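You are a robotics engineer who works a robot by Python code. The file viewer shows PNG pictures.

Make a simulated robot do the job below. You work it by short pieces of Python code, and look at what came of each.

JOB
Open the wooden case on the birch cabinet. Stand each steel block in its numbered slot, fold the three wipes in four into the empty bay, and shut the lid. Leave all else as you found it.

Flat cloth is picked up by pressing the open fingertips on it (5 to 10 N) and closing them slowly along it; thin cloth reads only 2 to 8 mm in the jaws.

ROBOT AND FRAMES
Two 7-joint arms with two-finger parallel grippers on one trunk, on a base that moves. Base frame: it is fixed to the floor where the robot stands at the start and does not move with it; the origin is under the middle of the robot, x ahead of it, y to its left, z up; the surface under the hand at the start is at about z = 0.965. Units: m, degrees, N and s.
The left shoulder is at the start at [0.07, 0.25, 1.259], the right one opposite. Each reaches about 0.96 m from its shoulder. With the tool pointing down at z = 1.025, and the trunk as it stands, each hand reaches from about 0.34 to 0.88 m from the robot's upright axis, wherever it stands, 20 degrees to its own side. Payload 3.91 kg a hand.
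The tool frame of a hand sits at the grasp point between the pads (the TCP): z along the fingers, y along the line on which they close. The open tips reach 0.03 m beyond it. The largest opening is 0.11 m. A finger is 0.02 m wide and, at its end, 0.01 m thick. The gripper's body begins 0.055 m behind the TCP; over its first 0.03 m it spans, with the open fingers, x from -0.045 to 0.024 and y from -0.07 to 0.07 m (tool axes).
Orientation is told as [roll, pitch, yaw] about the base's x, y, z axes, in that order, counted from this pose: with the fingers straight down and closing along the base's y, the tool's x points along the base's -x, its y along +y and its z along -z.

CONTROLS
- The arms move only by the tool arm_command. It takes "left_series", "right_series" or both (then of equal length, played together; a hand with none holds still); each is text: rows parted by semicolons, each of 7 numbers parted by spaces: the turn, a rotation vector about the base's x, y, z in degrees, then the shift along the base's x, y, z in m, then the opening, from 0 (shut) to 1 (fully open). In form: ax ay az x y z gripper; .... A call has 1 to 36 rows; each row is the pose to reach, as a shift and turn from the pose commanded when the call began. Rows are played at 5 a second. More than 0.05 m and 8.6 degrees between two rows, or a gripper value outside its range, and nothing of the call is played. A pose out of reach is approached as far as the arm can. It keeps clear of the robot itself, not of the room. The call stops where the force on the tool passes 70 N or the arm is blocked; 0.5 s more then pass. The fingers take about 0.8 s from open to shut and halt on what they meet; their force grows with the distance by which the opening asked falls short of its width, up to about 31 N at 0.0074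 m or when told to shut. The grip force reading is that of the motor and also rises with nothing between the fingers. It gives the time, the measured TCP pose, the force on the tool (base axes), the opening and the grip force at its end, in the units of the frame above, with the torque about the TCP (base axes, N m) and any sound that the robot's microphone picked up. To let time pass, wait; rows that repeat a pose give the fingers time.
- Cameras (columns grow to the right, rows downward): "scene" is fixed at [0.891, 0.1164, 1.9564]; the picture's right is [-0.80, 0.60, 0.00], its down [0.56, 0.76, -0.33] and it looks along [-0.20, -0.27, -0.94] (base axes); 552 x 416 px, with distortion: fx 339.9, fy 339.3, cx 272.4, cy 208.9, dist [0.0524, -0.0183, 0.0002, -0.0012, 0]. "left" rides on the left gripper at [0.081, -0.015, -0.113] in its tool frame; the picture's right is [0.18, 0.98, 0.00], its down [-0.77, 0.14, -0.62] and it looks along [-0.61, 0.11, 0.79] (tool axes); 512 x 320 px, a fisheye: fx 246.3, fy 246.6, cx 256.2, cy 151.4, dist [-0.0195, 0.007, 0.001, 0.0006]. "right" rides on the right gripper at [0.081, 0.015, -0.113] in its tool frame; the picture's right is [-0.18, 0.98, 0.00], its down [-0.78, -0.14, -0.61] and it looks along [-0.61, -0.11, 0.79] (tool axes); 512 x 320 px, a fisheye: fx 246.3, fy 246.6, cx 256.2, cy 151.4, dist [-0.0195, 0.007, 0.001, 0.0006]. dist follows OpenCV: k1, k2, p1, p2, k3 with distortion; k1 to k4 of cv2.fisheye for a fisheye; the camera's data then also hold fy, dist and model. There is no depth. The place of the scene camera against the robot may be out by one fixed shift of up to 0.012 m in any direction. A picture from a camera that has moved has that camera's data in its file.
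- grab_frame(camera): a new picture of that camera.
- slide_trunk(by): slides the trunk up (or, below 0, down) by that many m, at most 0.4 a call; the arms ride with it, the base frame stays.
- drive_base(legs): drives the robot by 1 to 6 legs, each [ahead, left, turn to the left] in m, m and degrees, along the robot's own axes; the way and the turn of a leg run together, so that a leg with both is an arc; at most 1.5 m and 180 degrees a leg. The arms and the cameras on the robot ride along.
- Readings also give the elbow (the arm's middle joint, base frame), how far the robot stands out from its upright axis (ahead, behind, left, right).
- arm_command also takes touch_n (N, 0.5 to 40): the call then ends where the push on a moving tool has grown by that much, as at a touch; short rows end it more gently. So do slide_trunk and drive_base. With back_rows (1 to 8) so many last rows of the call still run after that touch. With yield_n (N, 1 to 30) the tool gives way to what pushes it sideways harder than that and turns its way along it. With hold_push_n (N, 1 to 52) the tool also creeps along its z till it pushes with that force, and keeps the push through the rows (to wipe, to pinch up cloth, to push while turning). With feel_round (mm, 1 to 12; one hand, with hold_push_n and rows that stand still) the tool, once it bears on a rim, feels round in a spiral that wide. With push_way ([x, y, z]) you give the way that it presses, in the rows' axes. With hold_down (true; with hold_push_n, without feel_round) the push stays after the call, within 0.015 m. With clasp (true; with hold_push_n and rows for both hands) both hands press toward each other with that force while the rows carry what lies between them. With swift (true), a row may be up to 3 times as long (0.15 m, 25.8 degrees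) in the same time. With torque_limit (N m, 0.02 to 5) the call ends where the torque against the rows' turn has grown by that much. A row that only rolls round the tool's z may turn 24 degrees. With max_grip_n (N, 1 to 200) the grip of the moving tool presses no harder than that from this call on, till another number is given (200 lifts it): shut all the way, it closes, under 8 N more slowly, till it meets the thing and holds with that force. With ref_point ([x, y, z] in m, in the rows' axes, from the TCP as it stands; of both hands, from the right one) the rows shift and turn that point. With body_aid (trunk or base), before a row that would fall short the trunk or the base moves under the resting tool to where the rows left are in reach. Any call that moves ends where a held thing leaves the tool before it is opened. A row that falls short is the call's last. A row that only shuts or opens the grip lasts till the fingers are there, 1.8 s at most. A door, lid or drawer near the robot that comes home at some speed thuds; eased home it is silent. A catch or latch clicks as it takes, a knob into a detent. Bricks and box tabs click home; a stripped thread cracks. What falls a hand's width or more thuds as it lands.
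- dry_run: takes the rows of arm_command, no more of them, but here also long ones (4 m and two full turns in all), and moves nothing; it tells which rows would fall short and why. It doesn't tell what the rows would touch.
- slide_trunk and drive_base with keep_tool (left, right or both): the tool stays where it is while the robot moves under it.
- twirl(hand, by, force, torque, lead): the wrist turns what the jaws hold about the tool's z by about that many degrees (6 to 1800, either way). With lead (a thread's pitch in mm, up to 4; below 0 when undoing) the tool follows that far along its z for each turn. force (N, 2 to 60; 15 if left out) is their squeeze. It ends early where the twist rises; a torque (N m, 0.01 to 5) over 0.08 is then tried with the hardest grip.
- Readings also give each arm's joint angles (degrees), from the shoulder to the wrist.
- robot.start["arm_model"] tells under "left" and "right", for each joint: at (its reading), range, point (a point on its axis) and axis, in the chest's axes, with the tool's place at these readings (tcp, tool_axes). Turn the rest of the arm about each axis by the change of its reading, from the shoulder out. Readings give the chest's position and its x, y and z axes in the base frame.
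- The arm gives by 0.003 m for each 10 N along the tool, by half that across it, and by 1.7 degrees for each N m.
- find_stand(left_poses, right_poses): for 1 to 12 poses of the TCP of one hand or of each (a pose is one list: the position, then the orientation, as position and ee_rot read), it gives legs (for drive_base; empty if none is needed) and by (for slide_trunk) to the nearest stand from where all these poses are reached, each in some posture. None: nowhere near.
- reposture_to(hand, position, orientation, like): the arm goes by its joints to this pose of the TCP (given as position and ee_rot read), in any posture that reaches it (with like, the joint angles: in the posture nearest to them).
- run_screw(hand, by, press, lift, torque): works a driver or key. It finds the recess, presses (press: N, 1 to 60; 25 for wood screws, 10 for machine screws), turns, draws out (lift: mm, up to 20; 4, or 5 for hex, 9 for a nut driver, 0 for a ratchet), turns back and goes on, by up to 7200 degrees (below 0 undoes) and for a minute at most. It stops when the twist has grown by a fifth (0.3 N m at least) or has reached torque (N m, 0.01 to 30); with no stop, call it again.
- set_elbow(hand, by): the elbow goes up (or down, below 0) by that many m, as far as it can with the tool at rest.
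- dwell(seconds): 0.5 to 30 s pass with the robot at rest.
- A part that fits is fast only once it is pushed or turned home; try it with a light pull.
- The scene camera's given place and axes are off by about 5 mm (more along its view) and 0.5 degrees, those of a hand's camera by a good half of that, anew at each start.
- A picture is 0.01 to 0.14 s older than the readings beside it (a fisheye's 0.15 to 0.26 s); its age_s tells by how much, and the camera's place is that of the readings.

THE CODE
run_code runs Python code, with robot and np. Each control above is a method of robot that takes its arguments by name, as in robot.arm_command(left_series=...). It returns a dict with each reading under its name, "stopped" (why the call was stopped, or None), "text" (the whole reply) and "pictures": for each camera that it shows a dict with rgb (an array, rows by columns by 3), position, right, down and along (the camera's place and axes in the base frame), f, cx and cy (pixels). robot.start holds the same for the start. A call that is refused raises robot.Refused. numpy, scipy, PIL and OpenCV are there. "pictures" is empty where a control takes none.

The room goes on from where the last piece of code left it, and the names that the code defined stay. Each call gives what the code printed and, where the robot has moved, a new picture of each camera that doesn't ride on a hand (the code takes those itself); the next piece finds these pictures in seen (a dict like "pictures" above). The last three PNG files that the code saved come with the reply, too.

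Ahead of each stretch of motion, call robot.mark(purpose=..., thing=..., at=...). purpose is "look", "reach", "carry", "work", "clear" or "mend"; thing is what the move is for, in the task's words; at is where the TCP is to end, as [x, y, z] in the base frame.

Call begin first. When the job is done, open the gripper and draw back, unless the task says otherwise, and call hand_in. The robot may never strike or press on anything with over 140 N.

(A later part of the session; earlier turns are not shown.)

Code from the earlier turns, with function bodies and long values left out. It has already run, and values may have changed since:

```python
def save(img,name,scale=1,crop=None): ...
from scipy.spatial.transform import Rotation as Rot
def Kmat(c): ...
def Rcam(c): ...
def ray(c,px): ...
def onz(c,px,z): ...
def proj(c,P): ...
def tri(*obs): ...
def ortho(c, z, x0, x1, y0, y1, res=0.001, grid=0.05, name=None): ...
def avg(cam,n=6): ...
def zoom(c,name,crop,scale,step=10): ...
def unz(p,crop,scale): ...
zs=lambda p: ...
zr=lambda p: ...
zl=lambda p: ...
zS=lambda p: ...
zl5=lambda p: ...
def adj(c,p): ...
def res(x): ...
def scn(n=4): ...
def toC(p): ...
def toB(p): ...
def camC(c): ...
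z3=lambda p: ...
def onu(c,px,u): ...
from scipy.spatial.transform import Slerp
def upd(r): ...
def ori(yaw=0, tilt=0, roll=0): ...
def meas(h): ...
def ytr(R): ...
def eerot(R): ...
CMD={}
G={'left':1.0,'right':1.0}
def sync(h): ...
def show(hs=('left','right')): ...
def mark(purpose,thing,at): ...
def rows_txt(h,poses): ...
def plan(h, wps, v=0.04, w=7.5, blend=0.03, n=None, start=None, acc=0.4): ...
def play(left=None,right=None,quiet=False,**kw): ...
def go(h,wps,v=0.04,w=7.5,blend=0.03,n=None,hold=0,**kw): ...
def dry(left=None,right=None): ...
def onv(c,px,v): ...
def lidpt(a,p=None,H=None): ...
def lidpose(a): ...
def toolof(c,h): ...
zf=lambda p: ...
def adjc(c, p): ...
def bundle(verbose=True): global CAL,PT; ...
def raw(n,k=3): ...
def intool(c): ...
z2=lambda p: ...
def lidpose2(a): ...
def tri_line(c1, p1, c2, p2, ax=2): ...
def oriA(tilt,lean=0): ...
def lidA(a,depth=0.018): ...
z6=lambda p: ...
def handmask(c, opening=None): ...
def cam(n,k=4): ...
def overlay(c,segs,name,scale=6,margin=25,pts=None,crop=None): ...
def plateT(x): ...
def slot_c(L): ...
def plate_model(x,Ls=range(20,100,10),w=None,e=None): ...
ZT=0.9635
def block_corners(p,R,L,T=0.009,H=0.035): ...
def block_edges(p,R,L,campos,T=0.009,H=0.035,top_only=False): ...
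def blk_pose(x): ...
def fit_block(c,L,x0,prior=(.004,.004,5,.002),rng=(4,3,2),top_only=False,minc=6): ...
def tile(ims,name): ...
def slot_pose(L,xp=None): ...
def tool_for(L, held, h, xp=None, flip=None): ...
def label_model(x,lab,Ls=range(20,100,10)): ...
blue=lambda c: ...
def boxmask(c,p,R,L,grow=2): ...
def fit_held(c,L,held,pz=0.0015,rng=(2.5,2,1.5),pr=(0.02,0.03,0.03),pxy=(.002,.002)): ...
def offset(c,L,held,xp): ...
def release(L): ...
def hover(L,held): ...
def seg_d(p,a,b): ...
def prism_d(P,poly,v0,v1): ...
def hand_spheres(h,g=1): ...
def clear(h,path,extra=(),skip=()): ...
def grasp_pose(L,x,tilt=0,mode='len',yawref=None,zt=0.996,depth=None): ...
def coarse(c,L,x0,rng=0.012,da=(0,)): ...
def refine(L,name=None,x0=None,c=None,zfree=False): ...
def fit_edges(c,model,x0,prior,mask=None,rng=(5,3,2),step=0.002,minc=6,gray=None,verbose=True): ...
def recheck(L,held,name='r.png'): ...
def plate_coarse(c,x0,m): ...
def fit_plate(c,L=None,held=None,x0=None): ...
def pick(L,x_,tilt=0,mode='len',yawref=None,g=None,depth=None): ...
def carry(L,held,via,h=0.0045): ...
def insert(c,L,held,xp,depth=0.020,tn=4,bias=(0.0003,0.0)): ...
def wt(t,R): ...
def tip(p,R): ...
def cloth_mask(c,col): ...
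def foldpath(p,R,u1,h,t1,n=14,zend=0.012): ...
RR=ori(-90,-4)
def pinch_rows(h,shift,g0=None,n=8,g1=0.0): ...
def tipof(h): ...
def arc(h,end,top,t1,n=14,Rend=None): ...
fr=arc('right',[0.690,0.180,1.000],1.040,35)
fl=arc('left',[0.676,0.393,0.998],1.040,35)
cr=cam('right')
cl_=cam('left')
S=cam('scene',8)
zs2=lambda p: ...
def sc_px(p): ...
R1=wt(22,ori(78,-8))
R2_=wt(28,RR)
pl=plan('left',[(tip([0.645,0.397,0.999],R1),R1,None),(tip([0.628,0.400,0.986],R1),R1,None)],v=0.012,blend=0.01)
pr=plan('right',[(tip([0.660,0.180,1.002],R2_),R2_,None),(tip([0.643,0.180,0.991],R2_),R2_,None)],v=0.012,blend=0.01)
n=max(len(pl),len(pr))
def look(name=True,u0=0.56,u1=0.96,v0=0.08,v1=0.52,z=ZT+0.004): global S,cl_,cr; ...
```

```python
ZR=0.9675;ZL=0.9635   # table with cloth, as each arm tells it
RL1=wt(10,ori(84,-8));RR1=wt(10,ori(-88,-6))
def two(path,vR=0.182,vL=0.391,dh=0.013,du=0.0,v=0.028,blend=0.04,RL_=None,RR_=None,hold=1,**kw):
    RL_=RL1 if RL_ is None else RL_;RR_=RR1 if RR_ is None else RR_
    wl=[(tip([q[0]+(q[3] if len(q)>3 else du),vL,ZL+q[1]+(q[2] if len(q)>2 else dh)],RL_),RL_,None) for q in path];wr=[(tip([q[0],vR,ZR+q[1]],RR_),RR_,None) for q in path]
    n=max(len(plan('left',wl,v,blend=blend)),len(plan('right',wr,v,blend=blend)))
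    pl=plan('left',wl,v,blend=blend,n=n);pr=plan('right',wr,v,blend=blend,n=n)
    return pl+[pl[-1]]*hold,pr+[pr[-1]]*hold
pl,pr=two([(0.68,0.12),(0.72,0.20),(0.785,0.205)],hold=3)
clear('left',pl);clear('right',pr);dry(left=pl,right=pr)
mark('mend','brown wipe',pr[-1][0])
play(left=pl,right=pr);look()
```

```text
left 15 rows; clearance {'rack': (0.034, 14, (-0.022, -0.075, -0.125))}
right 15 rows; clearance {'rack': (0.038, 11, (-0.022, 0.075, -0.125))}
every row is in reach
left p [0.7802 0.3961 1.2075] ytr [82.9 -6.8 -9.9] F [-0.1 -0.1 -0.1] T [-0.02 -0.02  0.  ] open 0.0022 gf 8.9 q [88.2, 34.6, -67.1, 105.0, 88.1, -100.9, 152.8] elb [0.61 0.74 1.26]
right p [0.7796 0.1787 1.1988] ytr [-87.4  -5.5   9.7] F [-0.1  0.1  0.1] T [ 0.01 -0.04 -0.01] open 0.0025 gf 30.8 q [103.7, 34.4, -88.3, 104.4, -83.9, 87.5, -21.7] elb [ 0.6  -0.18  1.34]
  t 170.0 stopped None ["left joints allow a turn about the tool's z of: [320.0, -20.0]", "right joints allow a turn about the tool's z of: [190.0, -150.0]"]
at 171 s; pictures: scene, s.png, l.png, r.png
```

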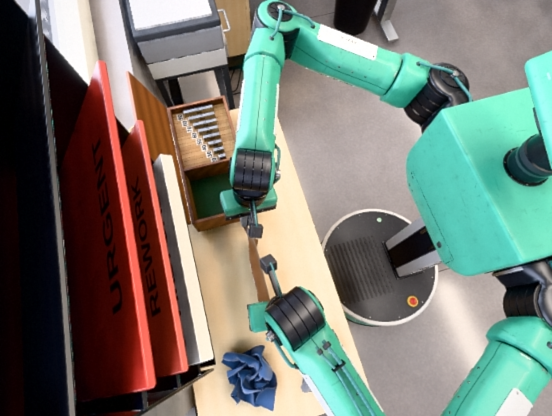

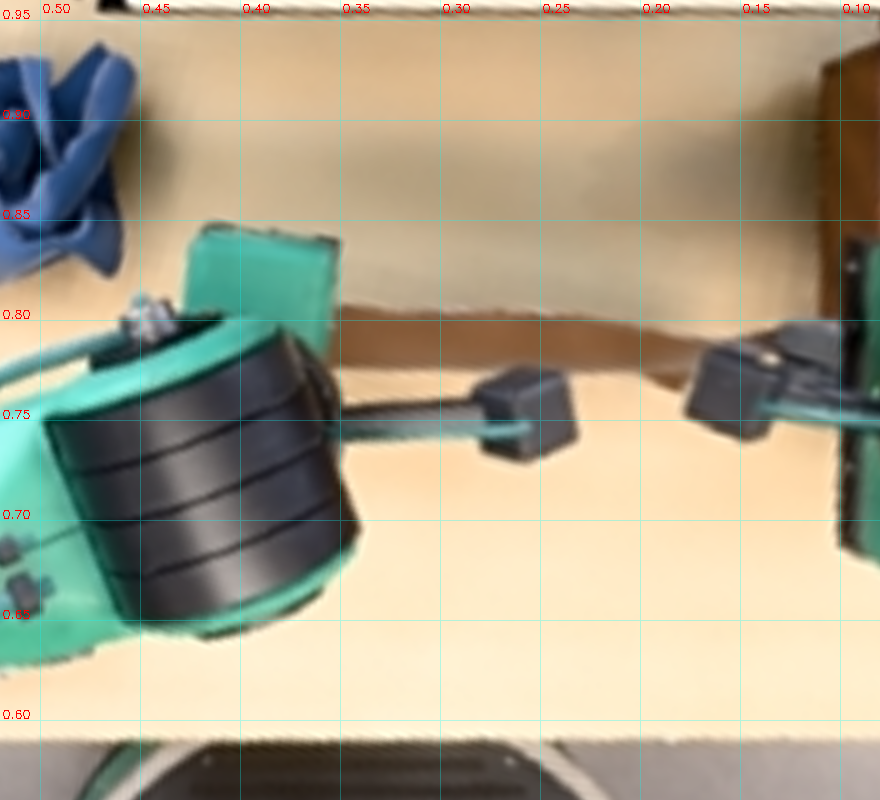

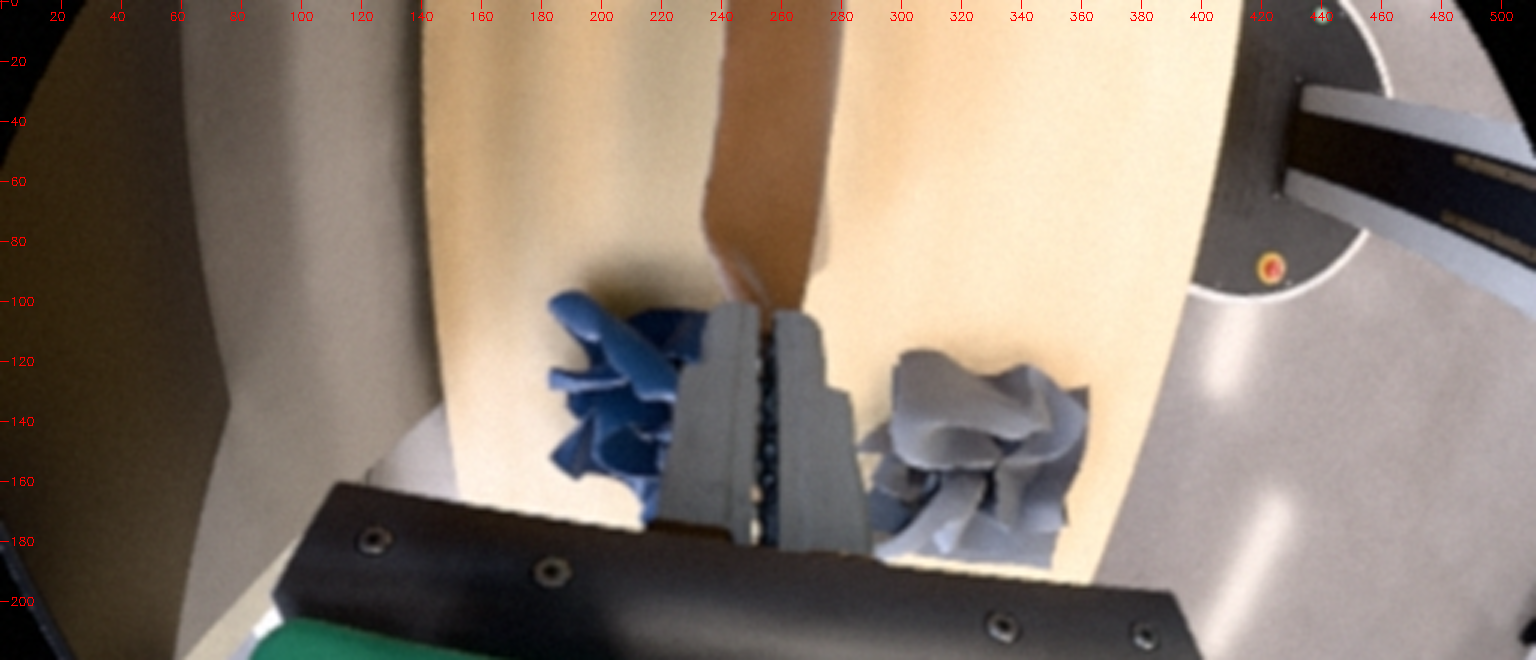

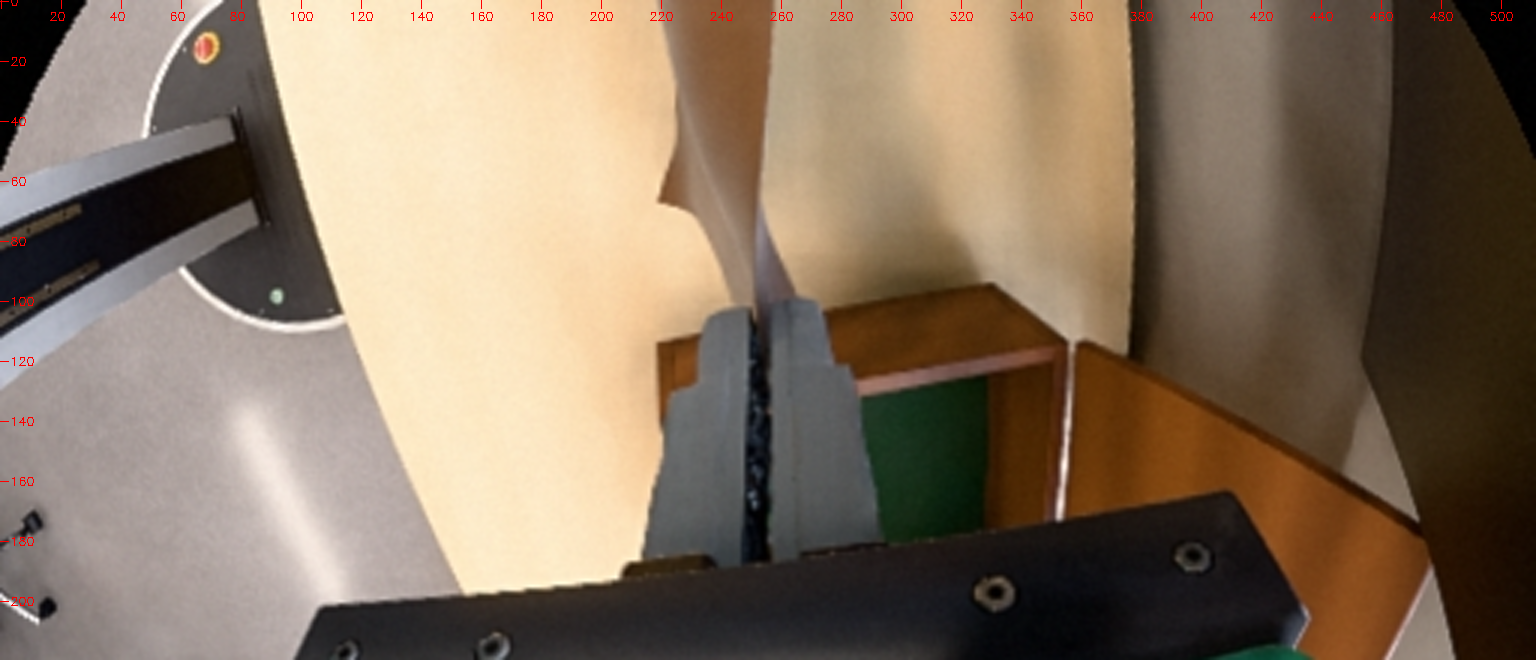

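```python
print(onz(cr,z3((660,203)),0.9675),onv(cr,z3((660,203)),0.165),onv(cr,z3((660,203)),0.175))
print(tri((cr,z3((660,203))),(S,proj(S,[0.7655,0.178,ZT+0.004]))))
tile([zoom(S,None,(230,220,290,320),10),zoom(cr,None,(190,10,290,110),10)],'s.png')
```

```text
[0.7632 0.1775 0.9675] [0.7615 0.165  0.9014] [0.7628 0.175  0.9541]
(array([0.7642, 0.1764, 0.9614]), [0.0012, 0.0012])
at 171 s; pictures: s.png
```

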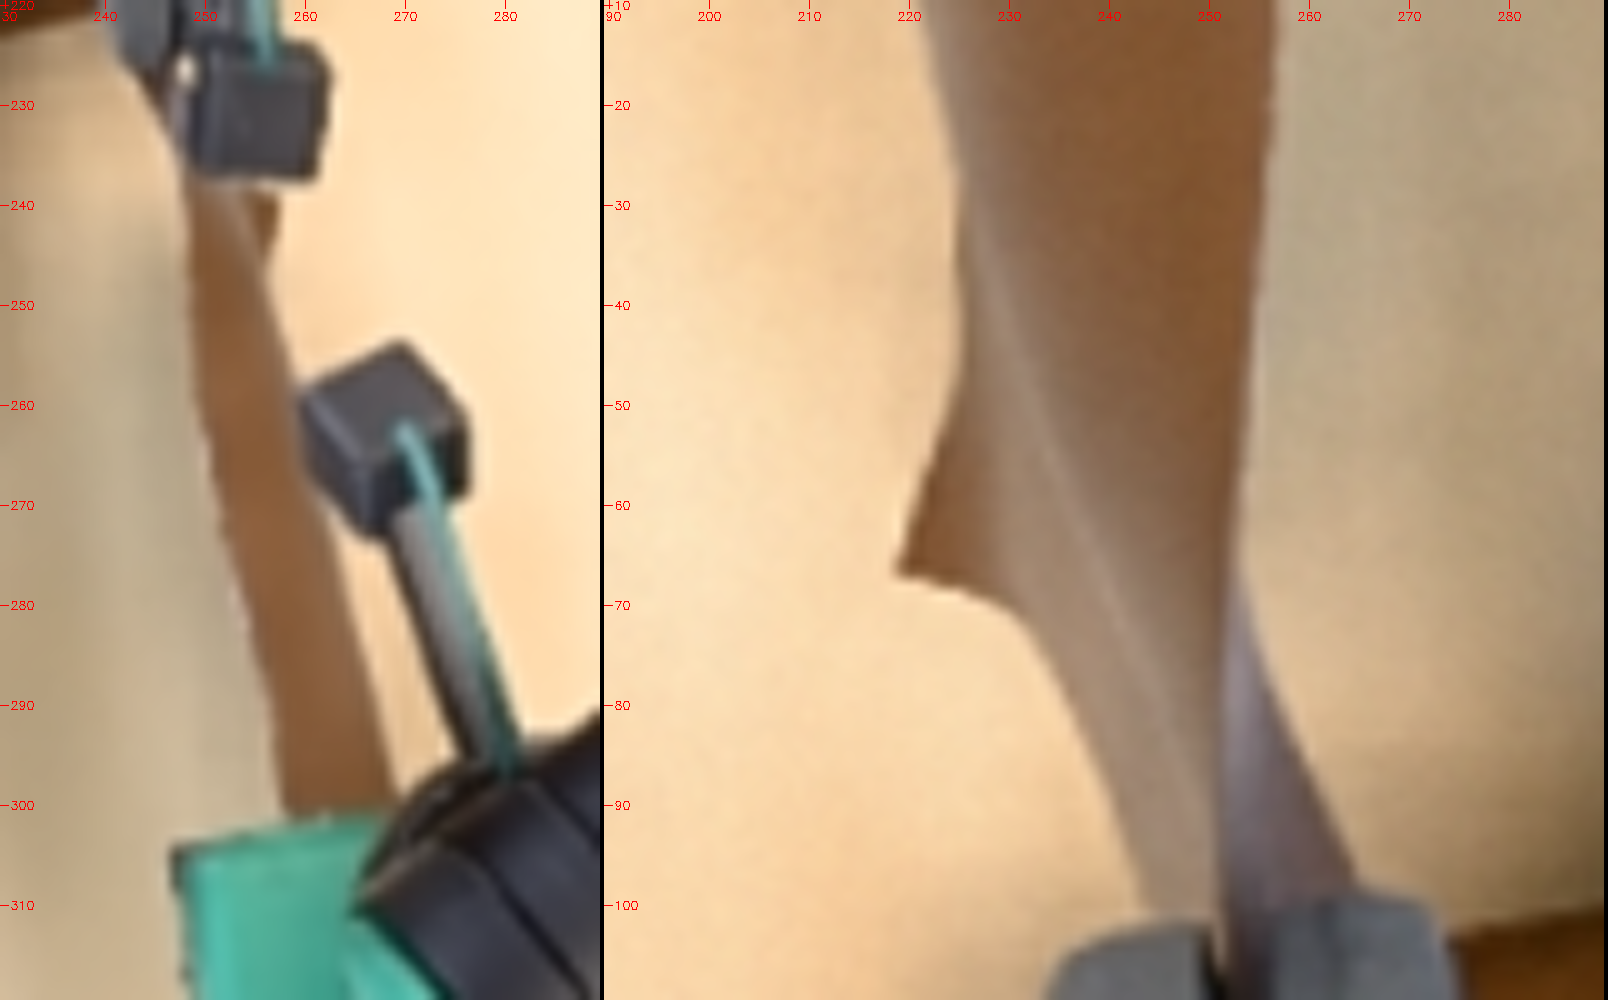

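```python
pl,pr=two([(0.792,0.236),(0.775,0.228),(0.752,0.207),(0.650,0.105),(0.668,0.093),(0.705,0.068)],dh=0.006,v=0.02,blend=0.012,hold=1)
clear('left',pl);clear('right',pr);dry(left=pl,right=pr)
mark('work','brown wipe',pr[-1][0])
play(left=pl,right=pr);look()
```

```text
left 17 rows; clearance {'rack': (0.026, 1, (-0.022, -0.075, -0.125))}
right 17 rows; clearance {'rack': (0.028, 1, (-0.022, 0.075, -0.125))}
every row is in reach
left p [0.7002 0.3957 1.0631] ytr [82.9 -6.8 -9.8] F [-0.4 -0.1  0.2] T [ 0.01 -0.05  0.  ] open 0.0022 gf 9.0 q [76.3, 41.1, -76.2, 122.4, 76.2, -90.0, 162.6] elb [0.58 0.78 1.19]
right p [0.6998 0.1788 1.0615] ytr [-87.4  -5.5   9.4] F [ 0.1  0.  -0.2] T [ 0.02 -0.02  0.  ] open 0.0025 gf 31.1 q [93.5, 38.4, -96.0, 121.2, -98.3, 78.3, -8.4] elb [ 0.6  -0.2   1.28]
  t 174.8 stopped None ["left joints allow a turn about the tool's z of: [330.0, -10.0]", "right joints allow a turn about the tool's z of: [180.0, -160.0]"]
at 175 s; pictures: scene, s.png, l.png, r.png
```

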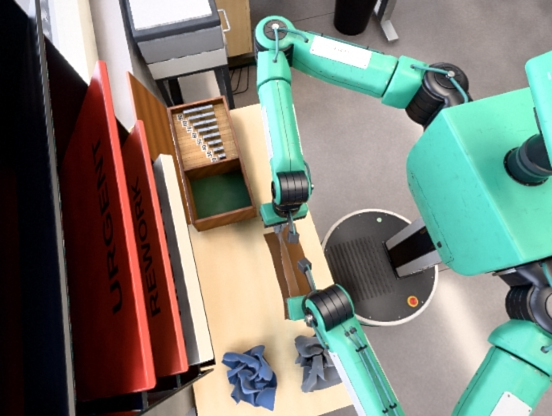

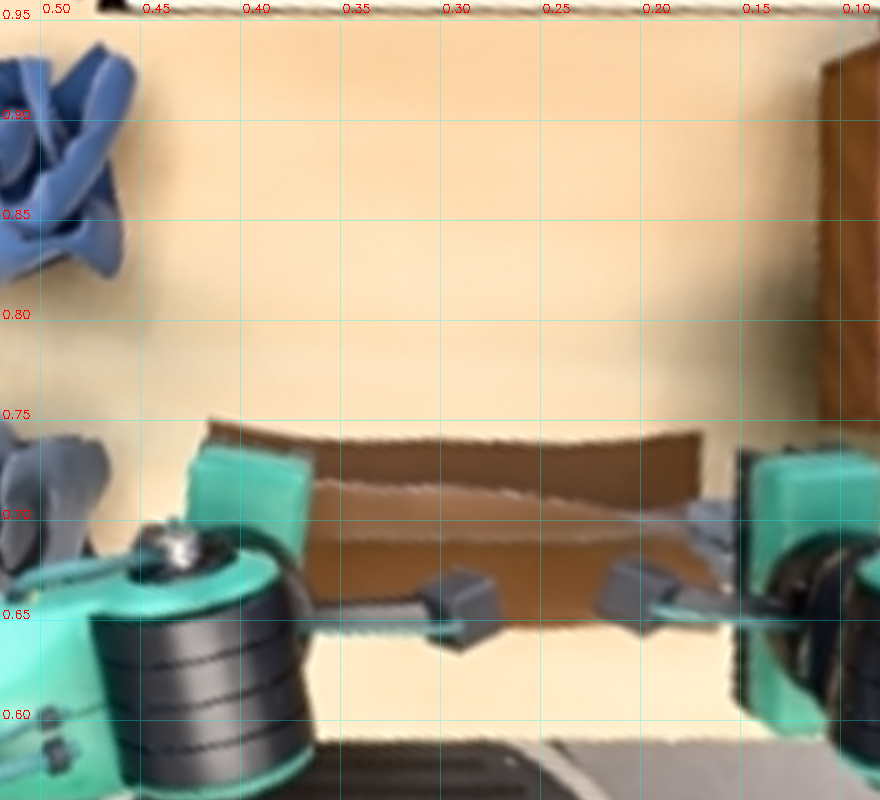

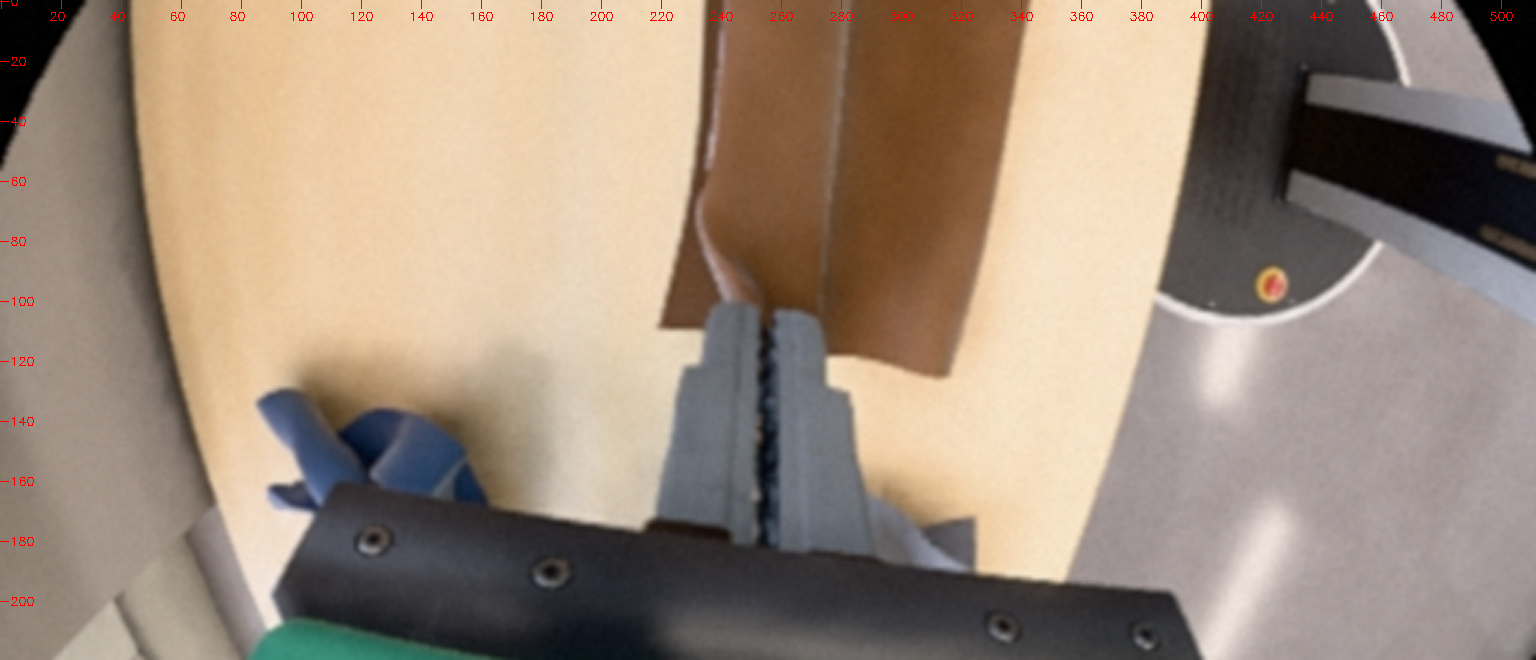

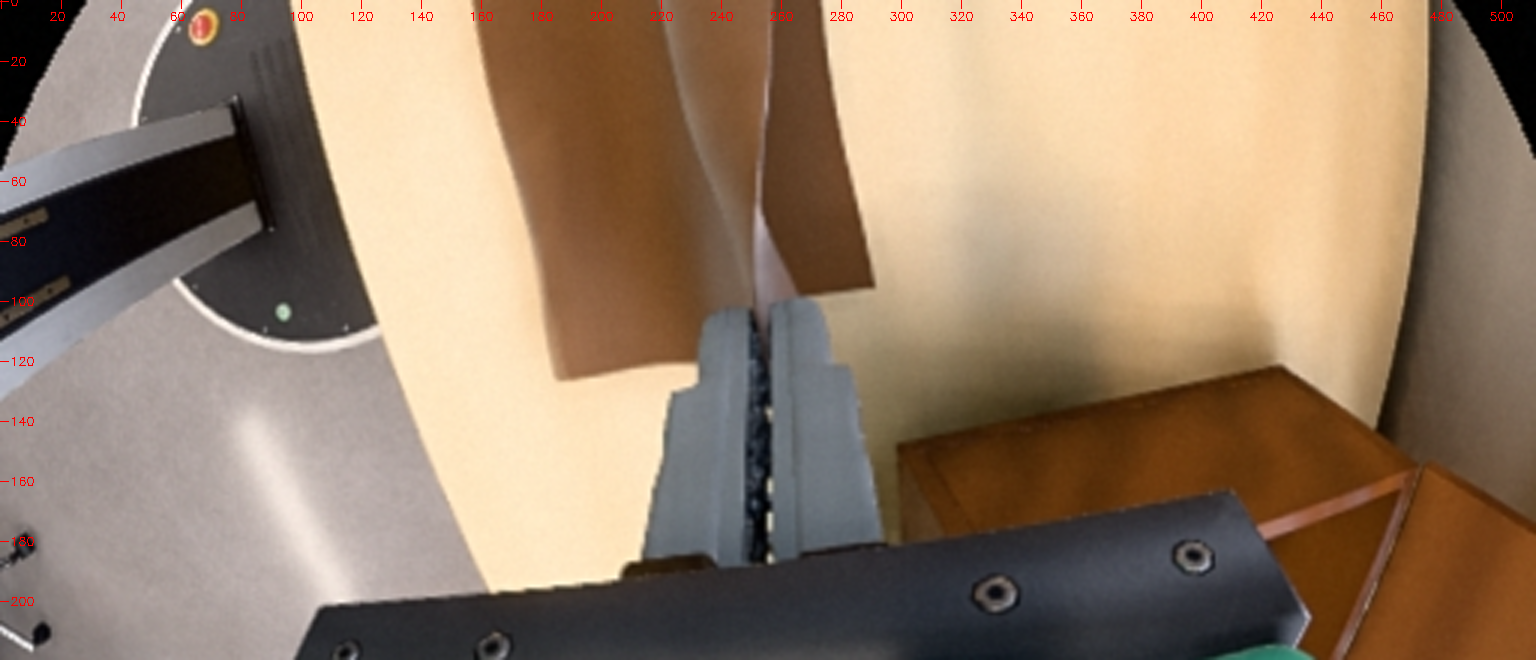

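```python
RL2=wt(0,ori(84,-6));RR2=wt(0,ori(-88,-4))
pl,pr=two([(0.700,0.040,0.002,0.008),(0.708,0.016,0.0,0.011)],v=0.012,blend=0.01,RL_=RL2,RR_=RR2,vR=0.183,vL=0.393,hold=2)
clear('right',pr);dry(left=pl,right=pr)
play(left=pl,right=pr);look()
```

```text
right 9 rows; clearance {'case': (0.029, 6, (-0.043, 0.07, -0.057))}
every row is in reach
left p [0.7188 0.3961 1.0063] ytr [83.9 -5.9  0. ] F [-0.1 -0.   0.6] T [-0.04 -0.01  0.  ] open 0.0022 gf 8.8 q [72.3, 38.3, -78.6, 112.6, 79.3, -90.0, 156.5] elb [0.59 0.76 1.17]
right p [0.7078 0.1803 1.0103] ytr [-88.2  -4.   -0.5] F [0.2 0.5 0.9] T [-0.   -0.02  0.  ] open 0.0025 gf 31.0 q [88.7, 35.4, -97.8, 113.1, -93.2, 78.8, -14.2] elb [ 0.61 -0.19  1.25]
  t 177.2 stopped None ["left joints allow a turn about the tool's z of: [330.0, -10.0]", "right joints allow a turn about the tool's z of: [180.0, -150.0]"]
at 177 s; pictures: scene, s.png, l.png, r.png
```

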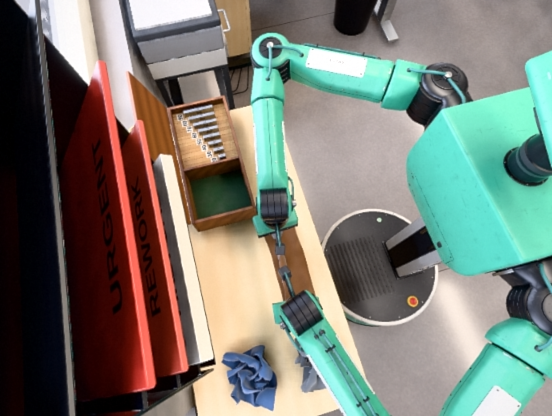

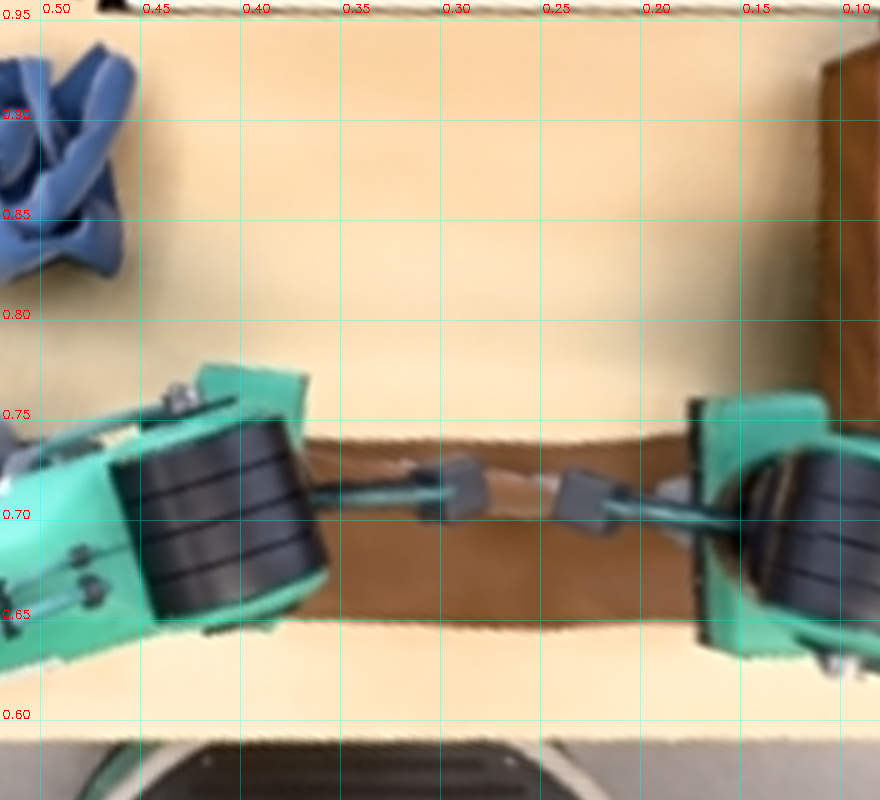

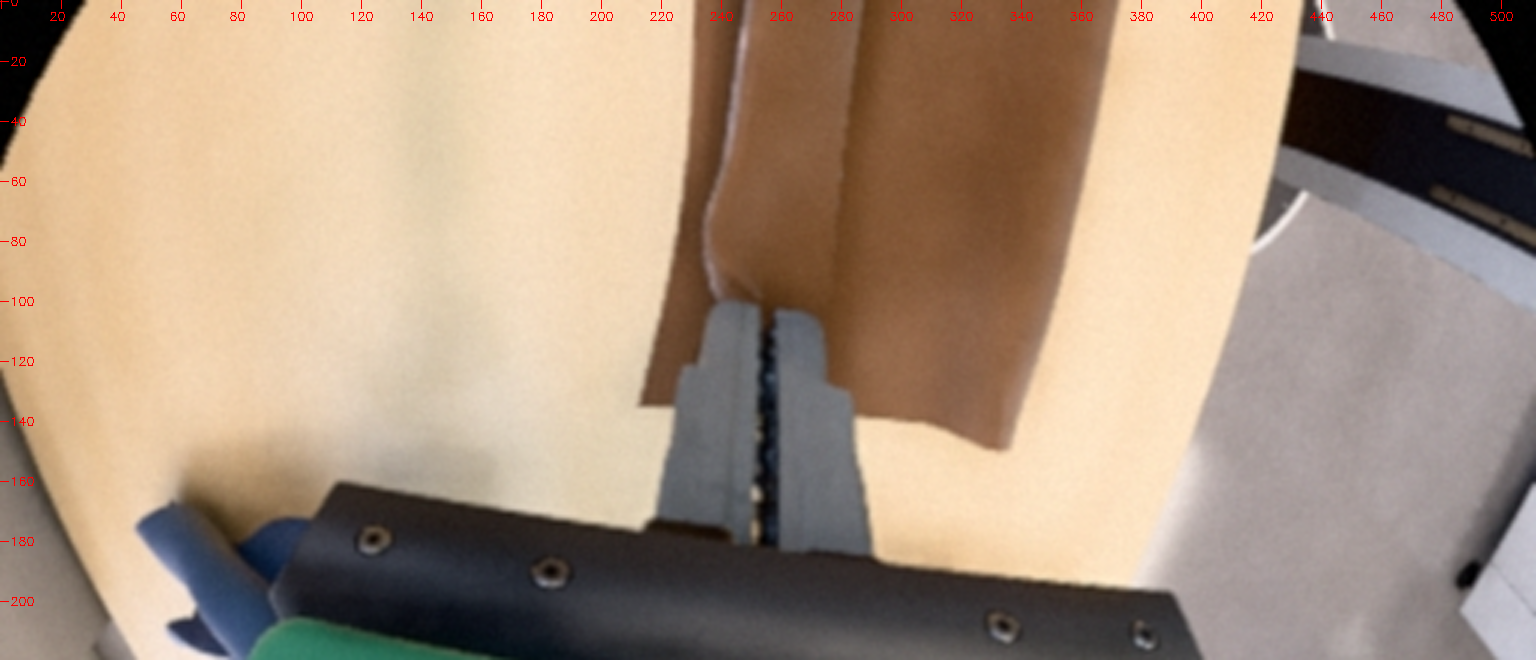

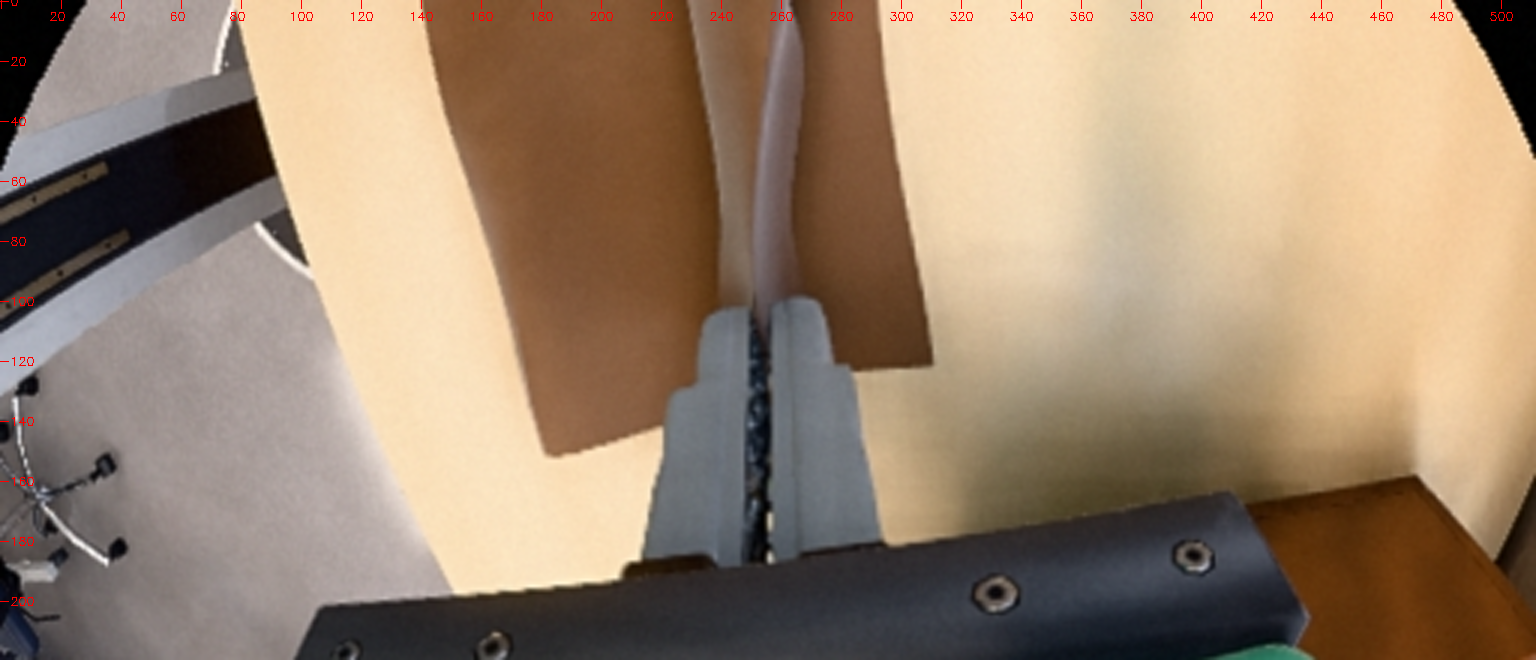

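```python
RL3=wt(0,ori(75,-7));RR3=wt(0,ori(-84,-5))
pl,pr=two([(0.695,0.075,0.004,0.005),(0.655,0.103,0.005,0.0),(0.618,0.088,0.005,0.0),(0.606,0.074,0.005,0.0)],v=0.018,blend=0.015,RL_=RL3,RR_=RR3,vR=0.183,vL=0.393,hold=2)
dry(left=pl,right=pr)
play(left=pl,right=pr);look()
```

```text
every row is in reach
left p [0.6061 0.3976 1.0685] ytr [75.  -6.8  0.3] F [-0.1 -0.1  0.3] T [-0.03 -0.    0.  ] open 0.0022 gf 9.3 q [76.0, 41.9, -75.2, 131.7, 87.7, -94.5, 163.6] elb [0.58 0.78 1.19]
right p [0.6053 0.1803 1.0678] ytr [-84.4  -5.   -0.3] F [0.2 0.2 0.1] T [ 0.01  0.   -0.02] open 0.0025 gf 31.2 q [94.4, 38.7, -95.0, 130.9, -88.4, 81.1, -3.9] elb [ 0.59 -0.21  1.28]
  t 180.1 stopped None ["left joints allow a turn about the tool's z of: [330.0, -10.0]", "right joints allow a turn about the tool's z of: [170.0, -160.0]"]
at 180 s; pictures: scene, s.png, l.png, r.png
```

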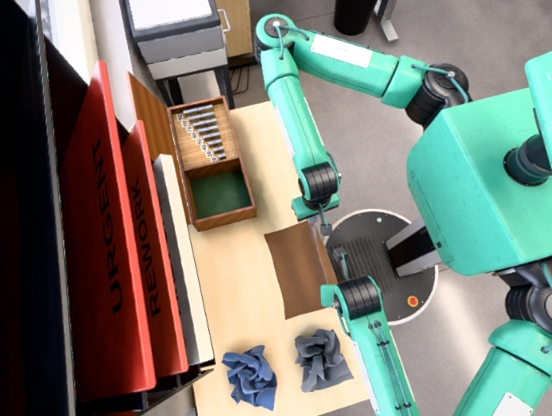

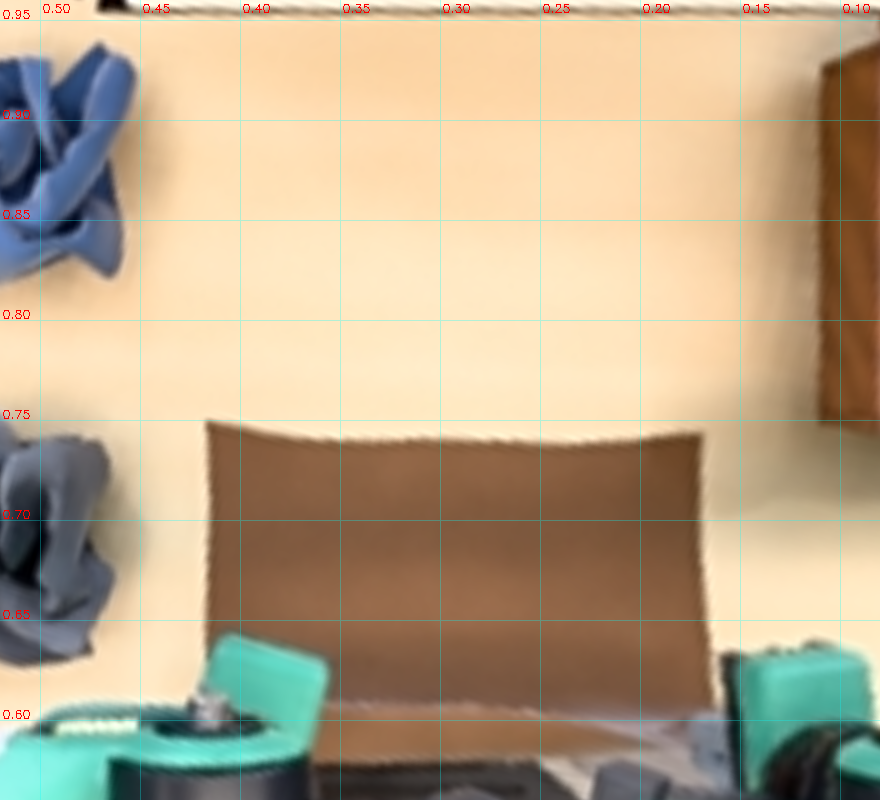

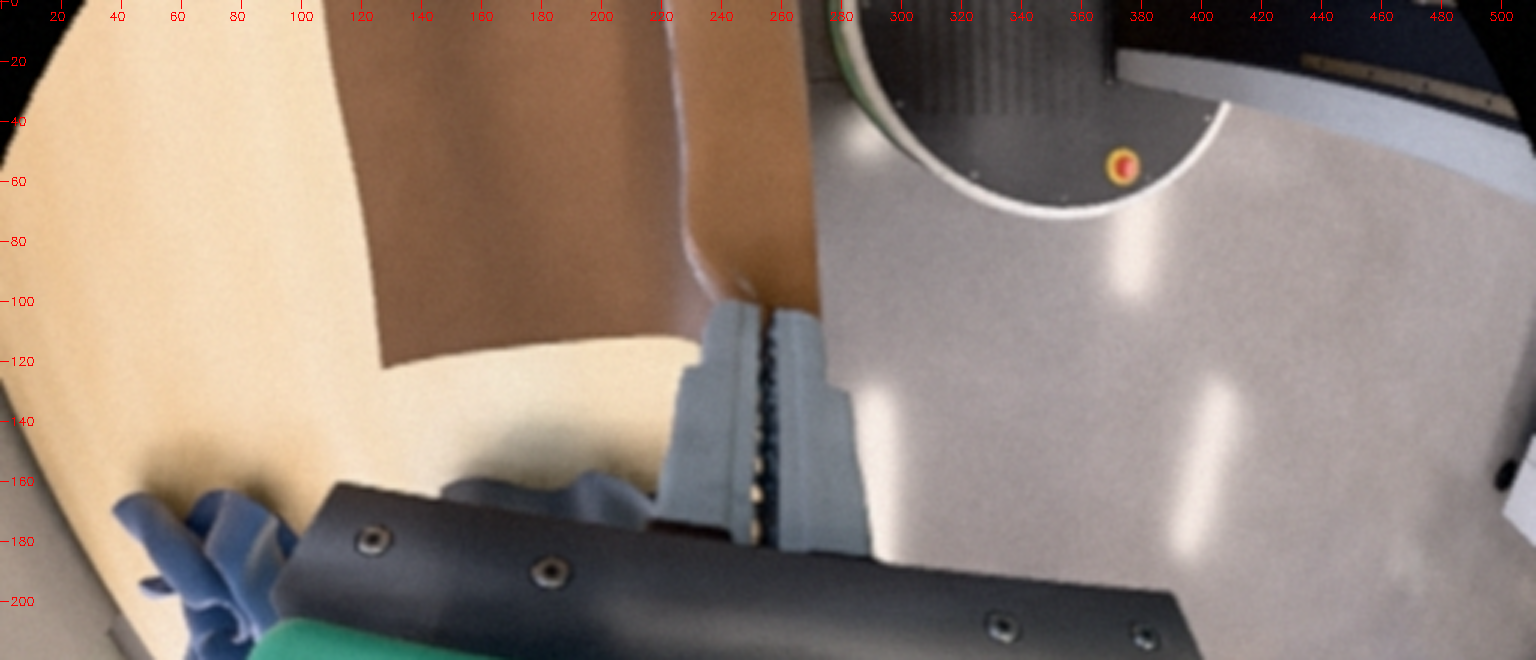

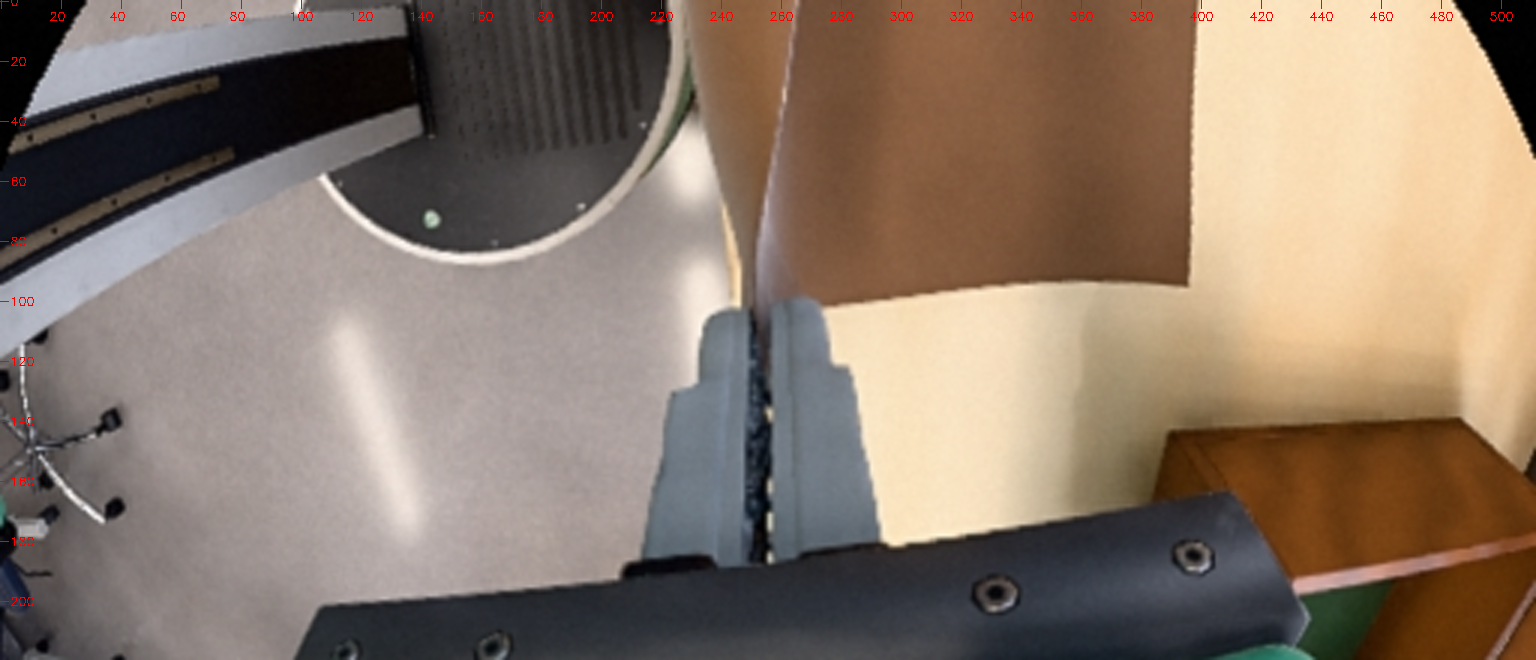

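```python
pl,pr=two([(0.645,0.066,0.003,0.003),(0.680,0.044,0.002,0.006),(0.700,0.020,0.0,0.009)],v=0.016,blend=0.02,RL_=RL2,RR_=RR2,vR=0.183,vL=0.393,hold=2)
play(left=pl,right=pr);look()
```

```text
left p [0.7094 0.3967 1.0102] ytr [83.9 -5.8  0.3] F [-0.5 -0.2  1.9] T [-0.02  0.   -0.01] open 0.0022 gf 9.5 q [72.7, 38.8, -78.8, 114.2, 80.1, -90.2, 157.7] elb [0.59 0.76 1.17]
right p [0.6995 0.1805 1.0138] ytr [-88.1  -4.1  -0.4] F [-0.1  0.4  0.1] T [-0.05 -0.04  0.  ] open 0.0025 gf 31.0 q [89.6, 35.8, -98.5, 114.7, -92.9, 78.3, -13.1] elb [ 0.61 -0.19  1.26]
  t 182.6 stopped None ["left joints allow a turn about the tool's z of: [330.0, -10.0]", "right joints allow a turn about the tool's z of: [180.0, -150.0]"]
at 183 s; pictures: scene, s.png, l.png, r.png
```

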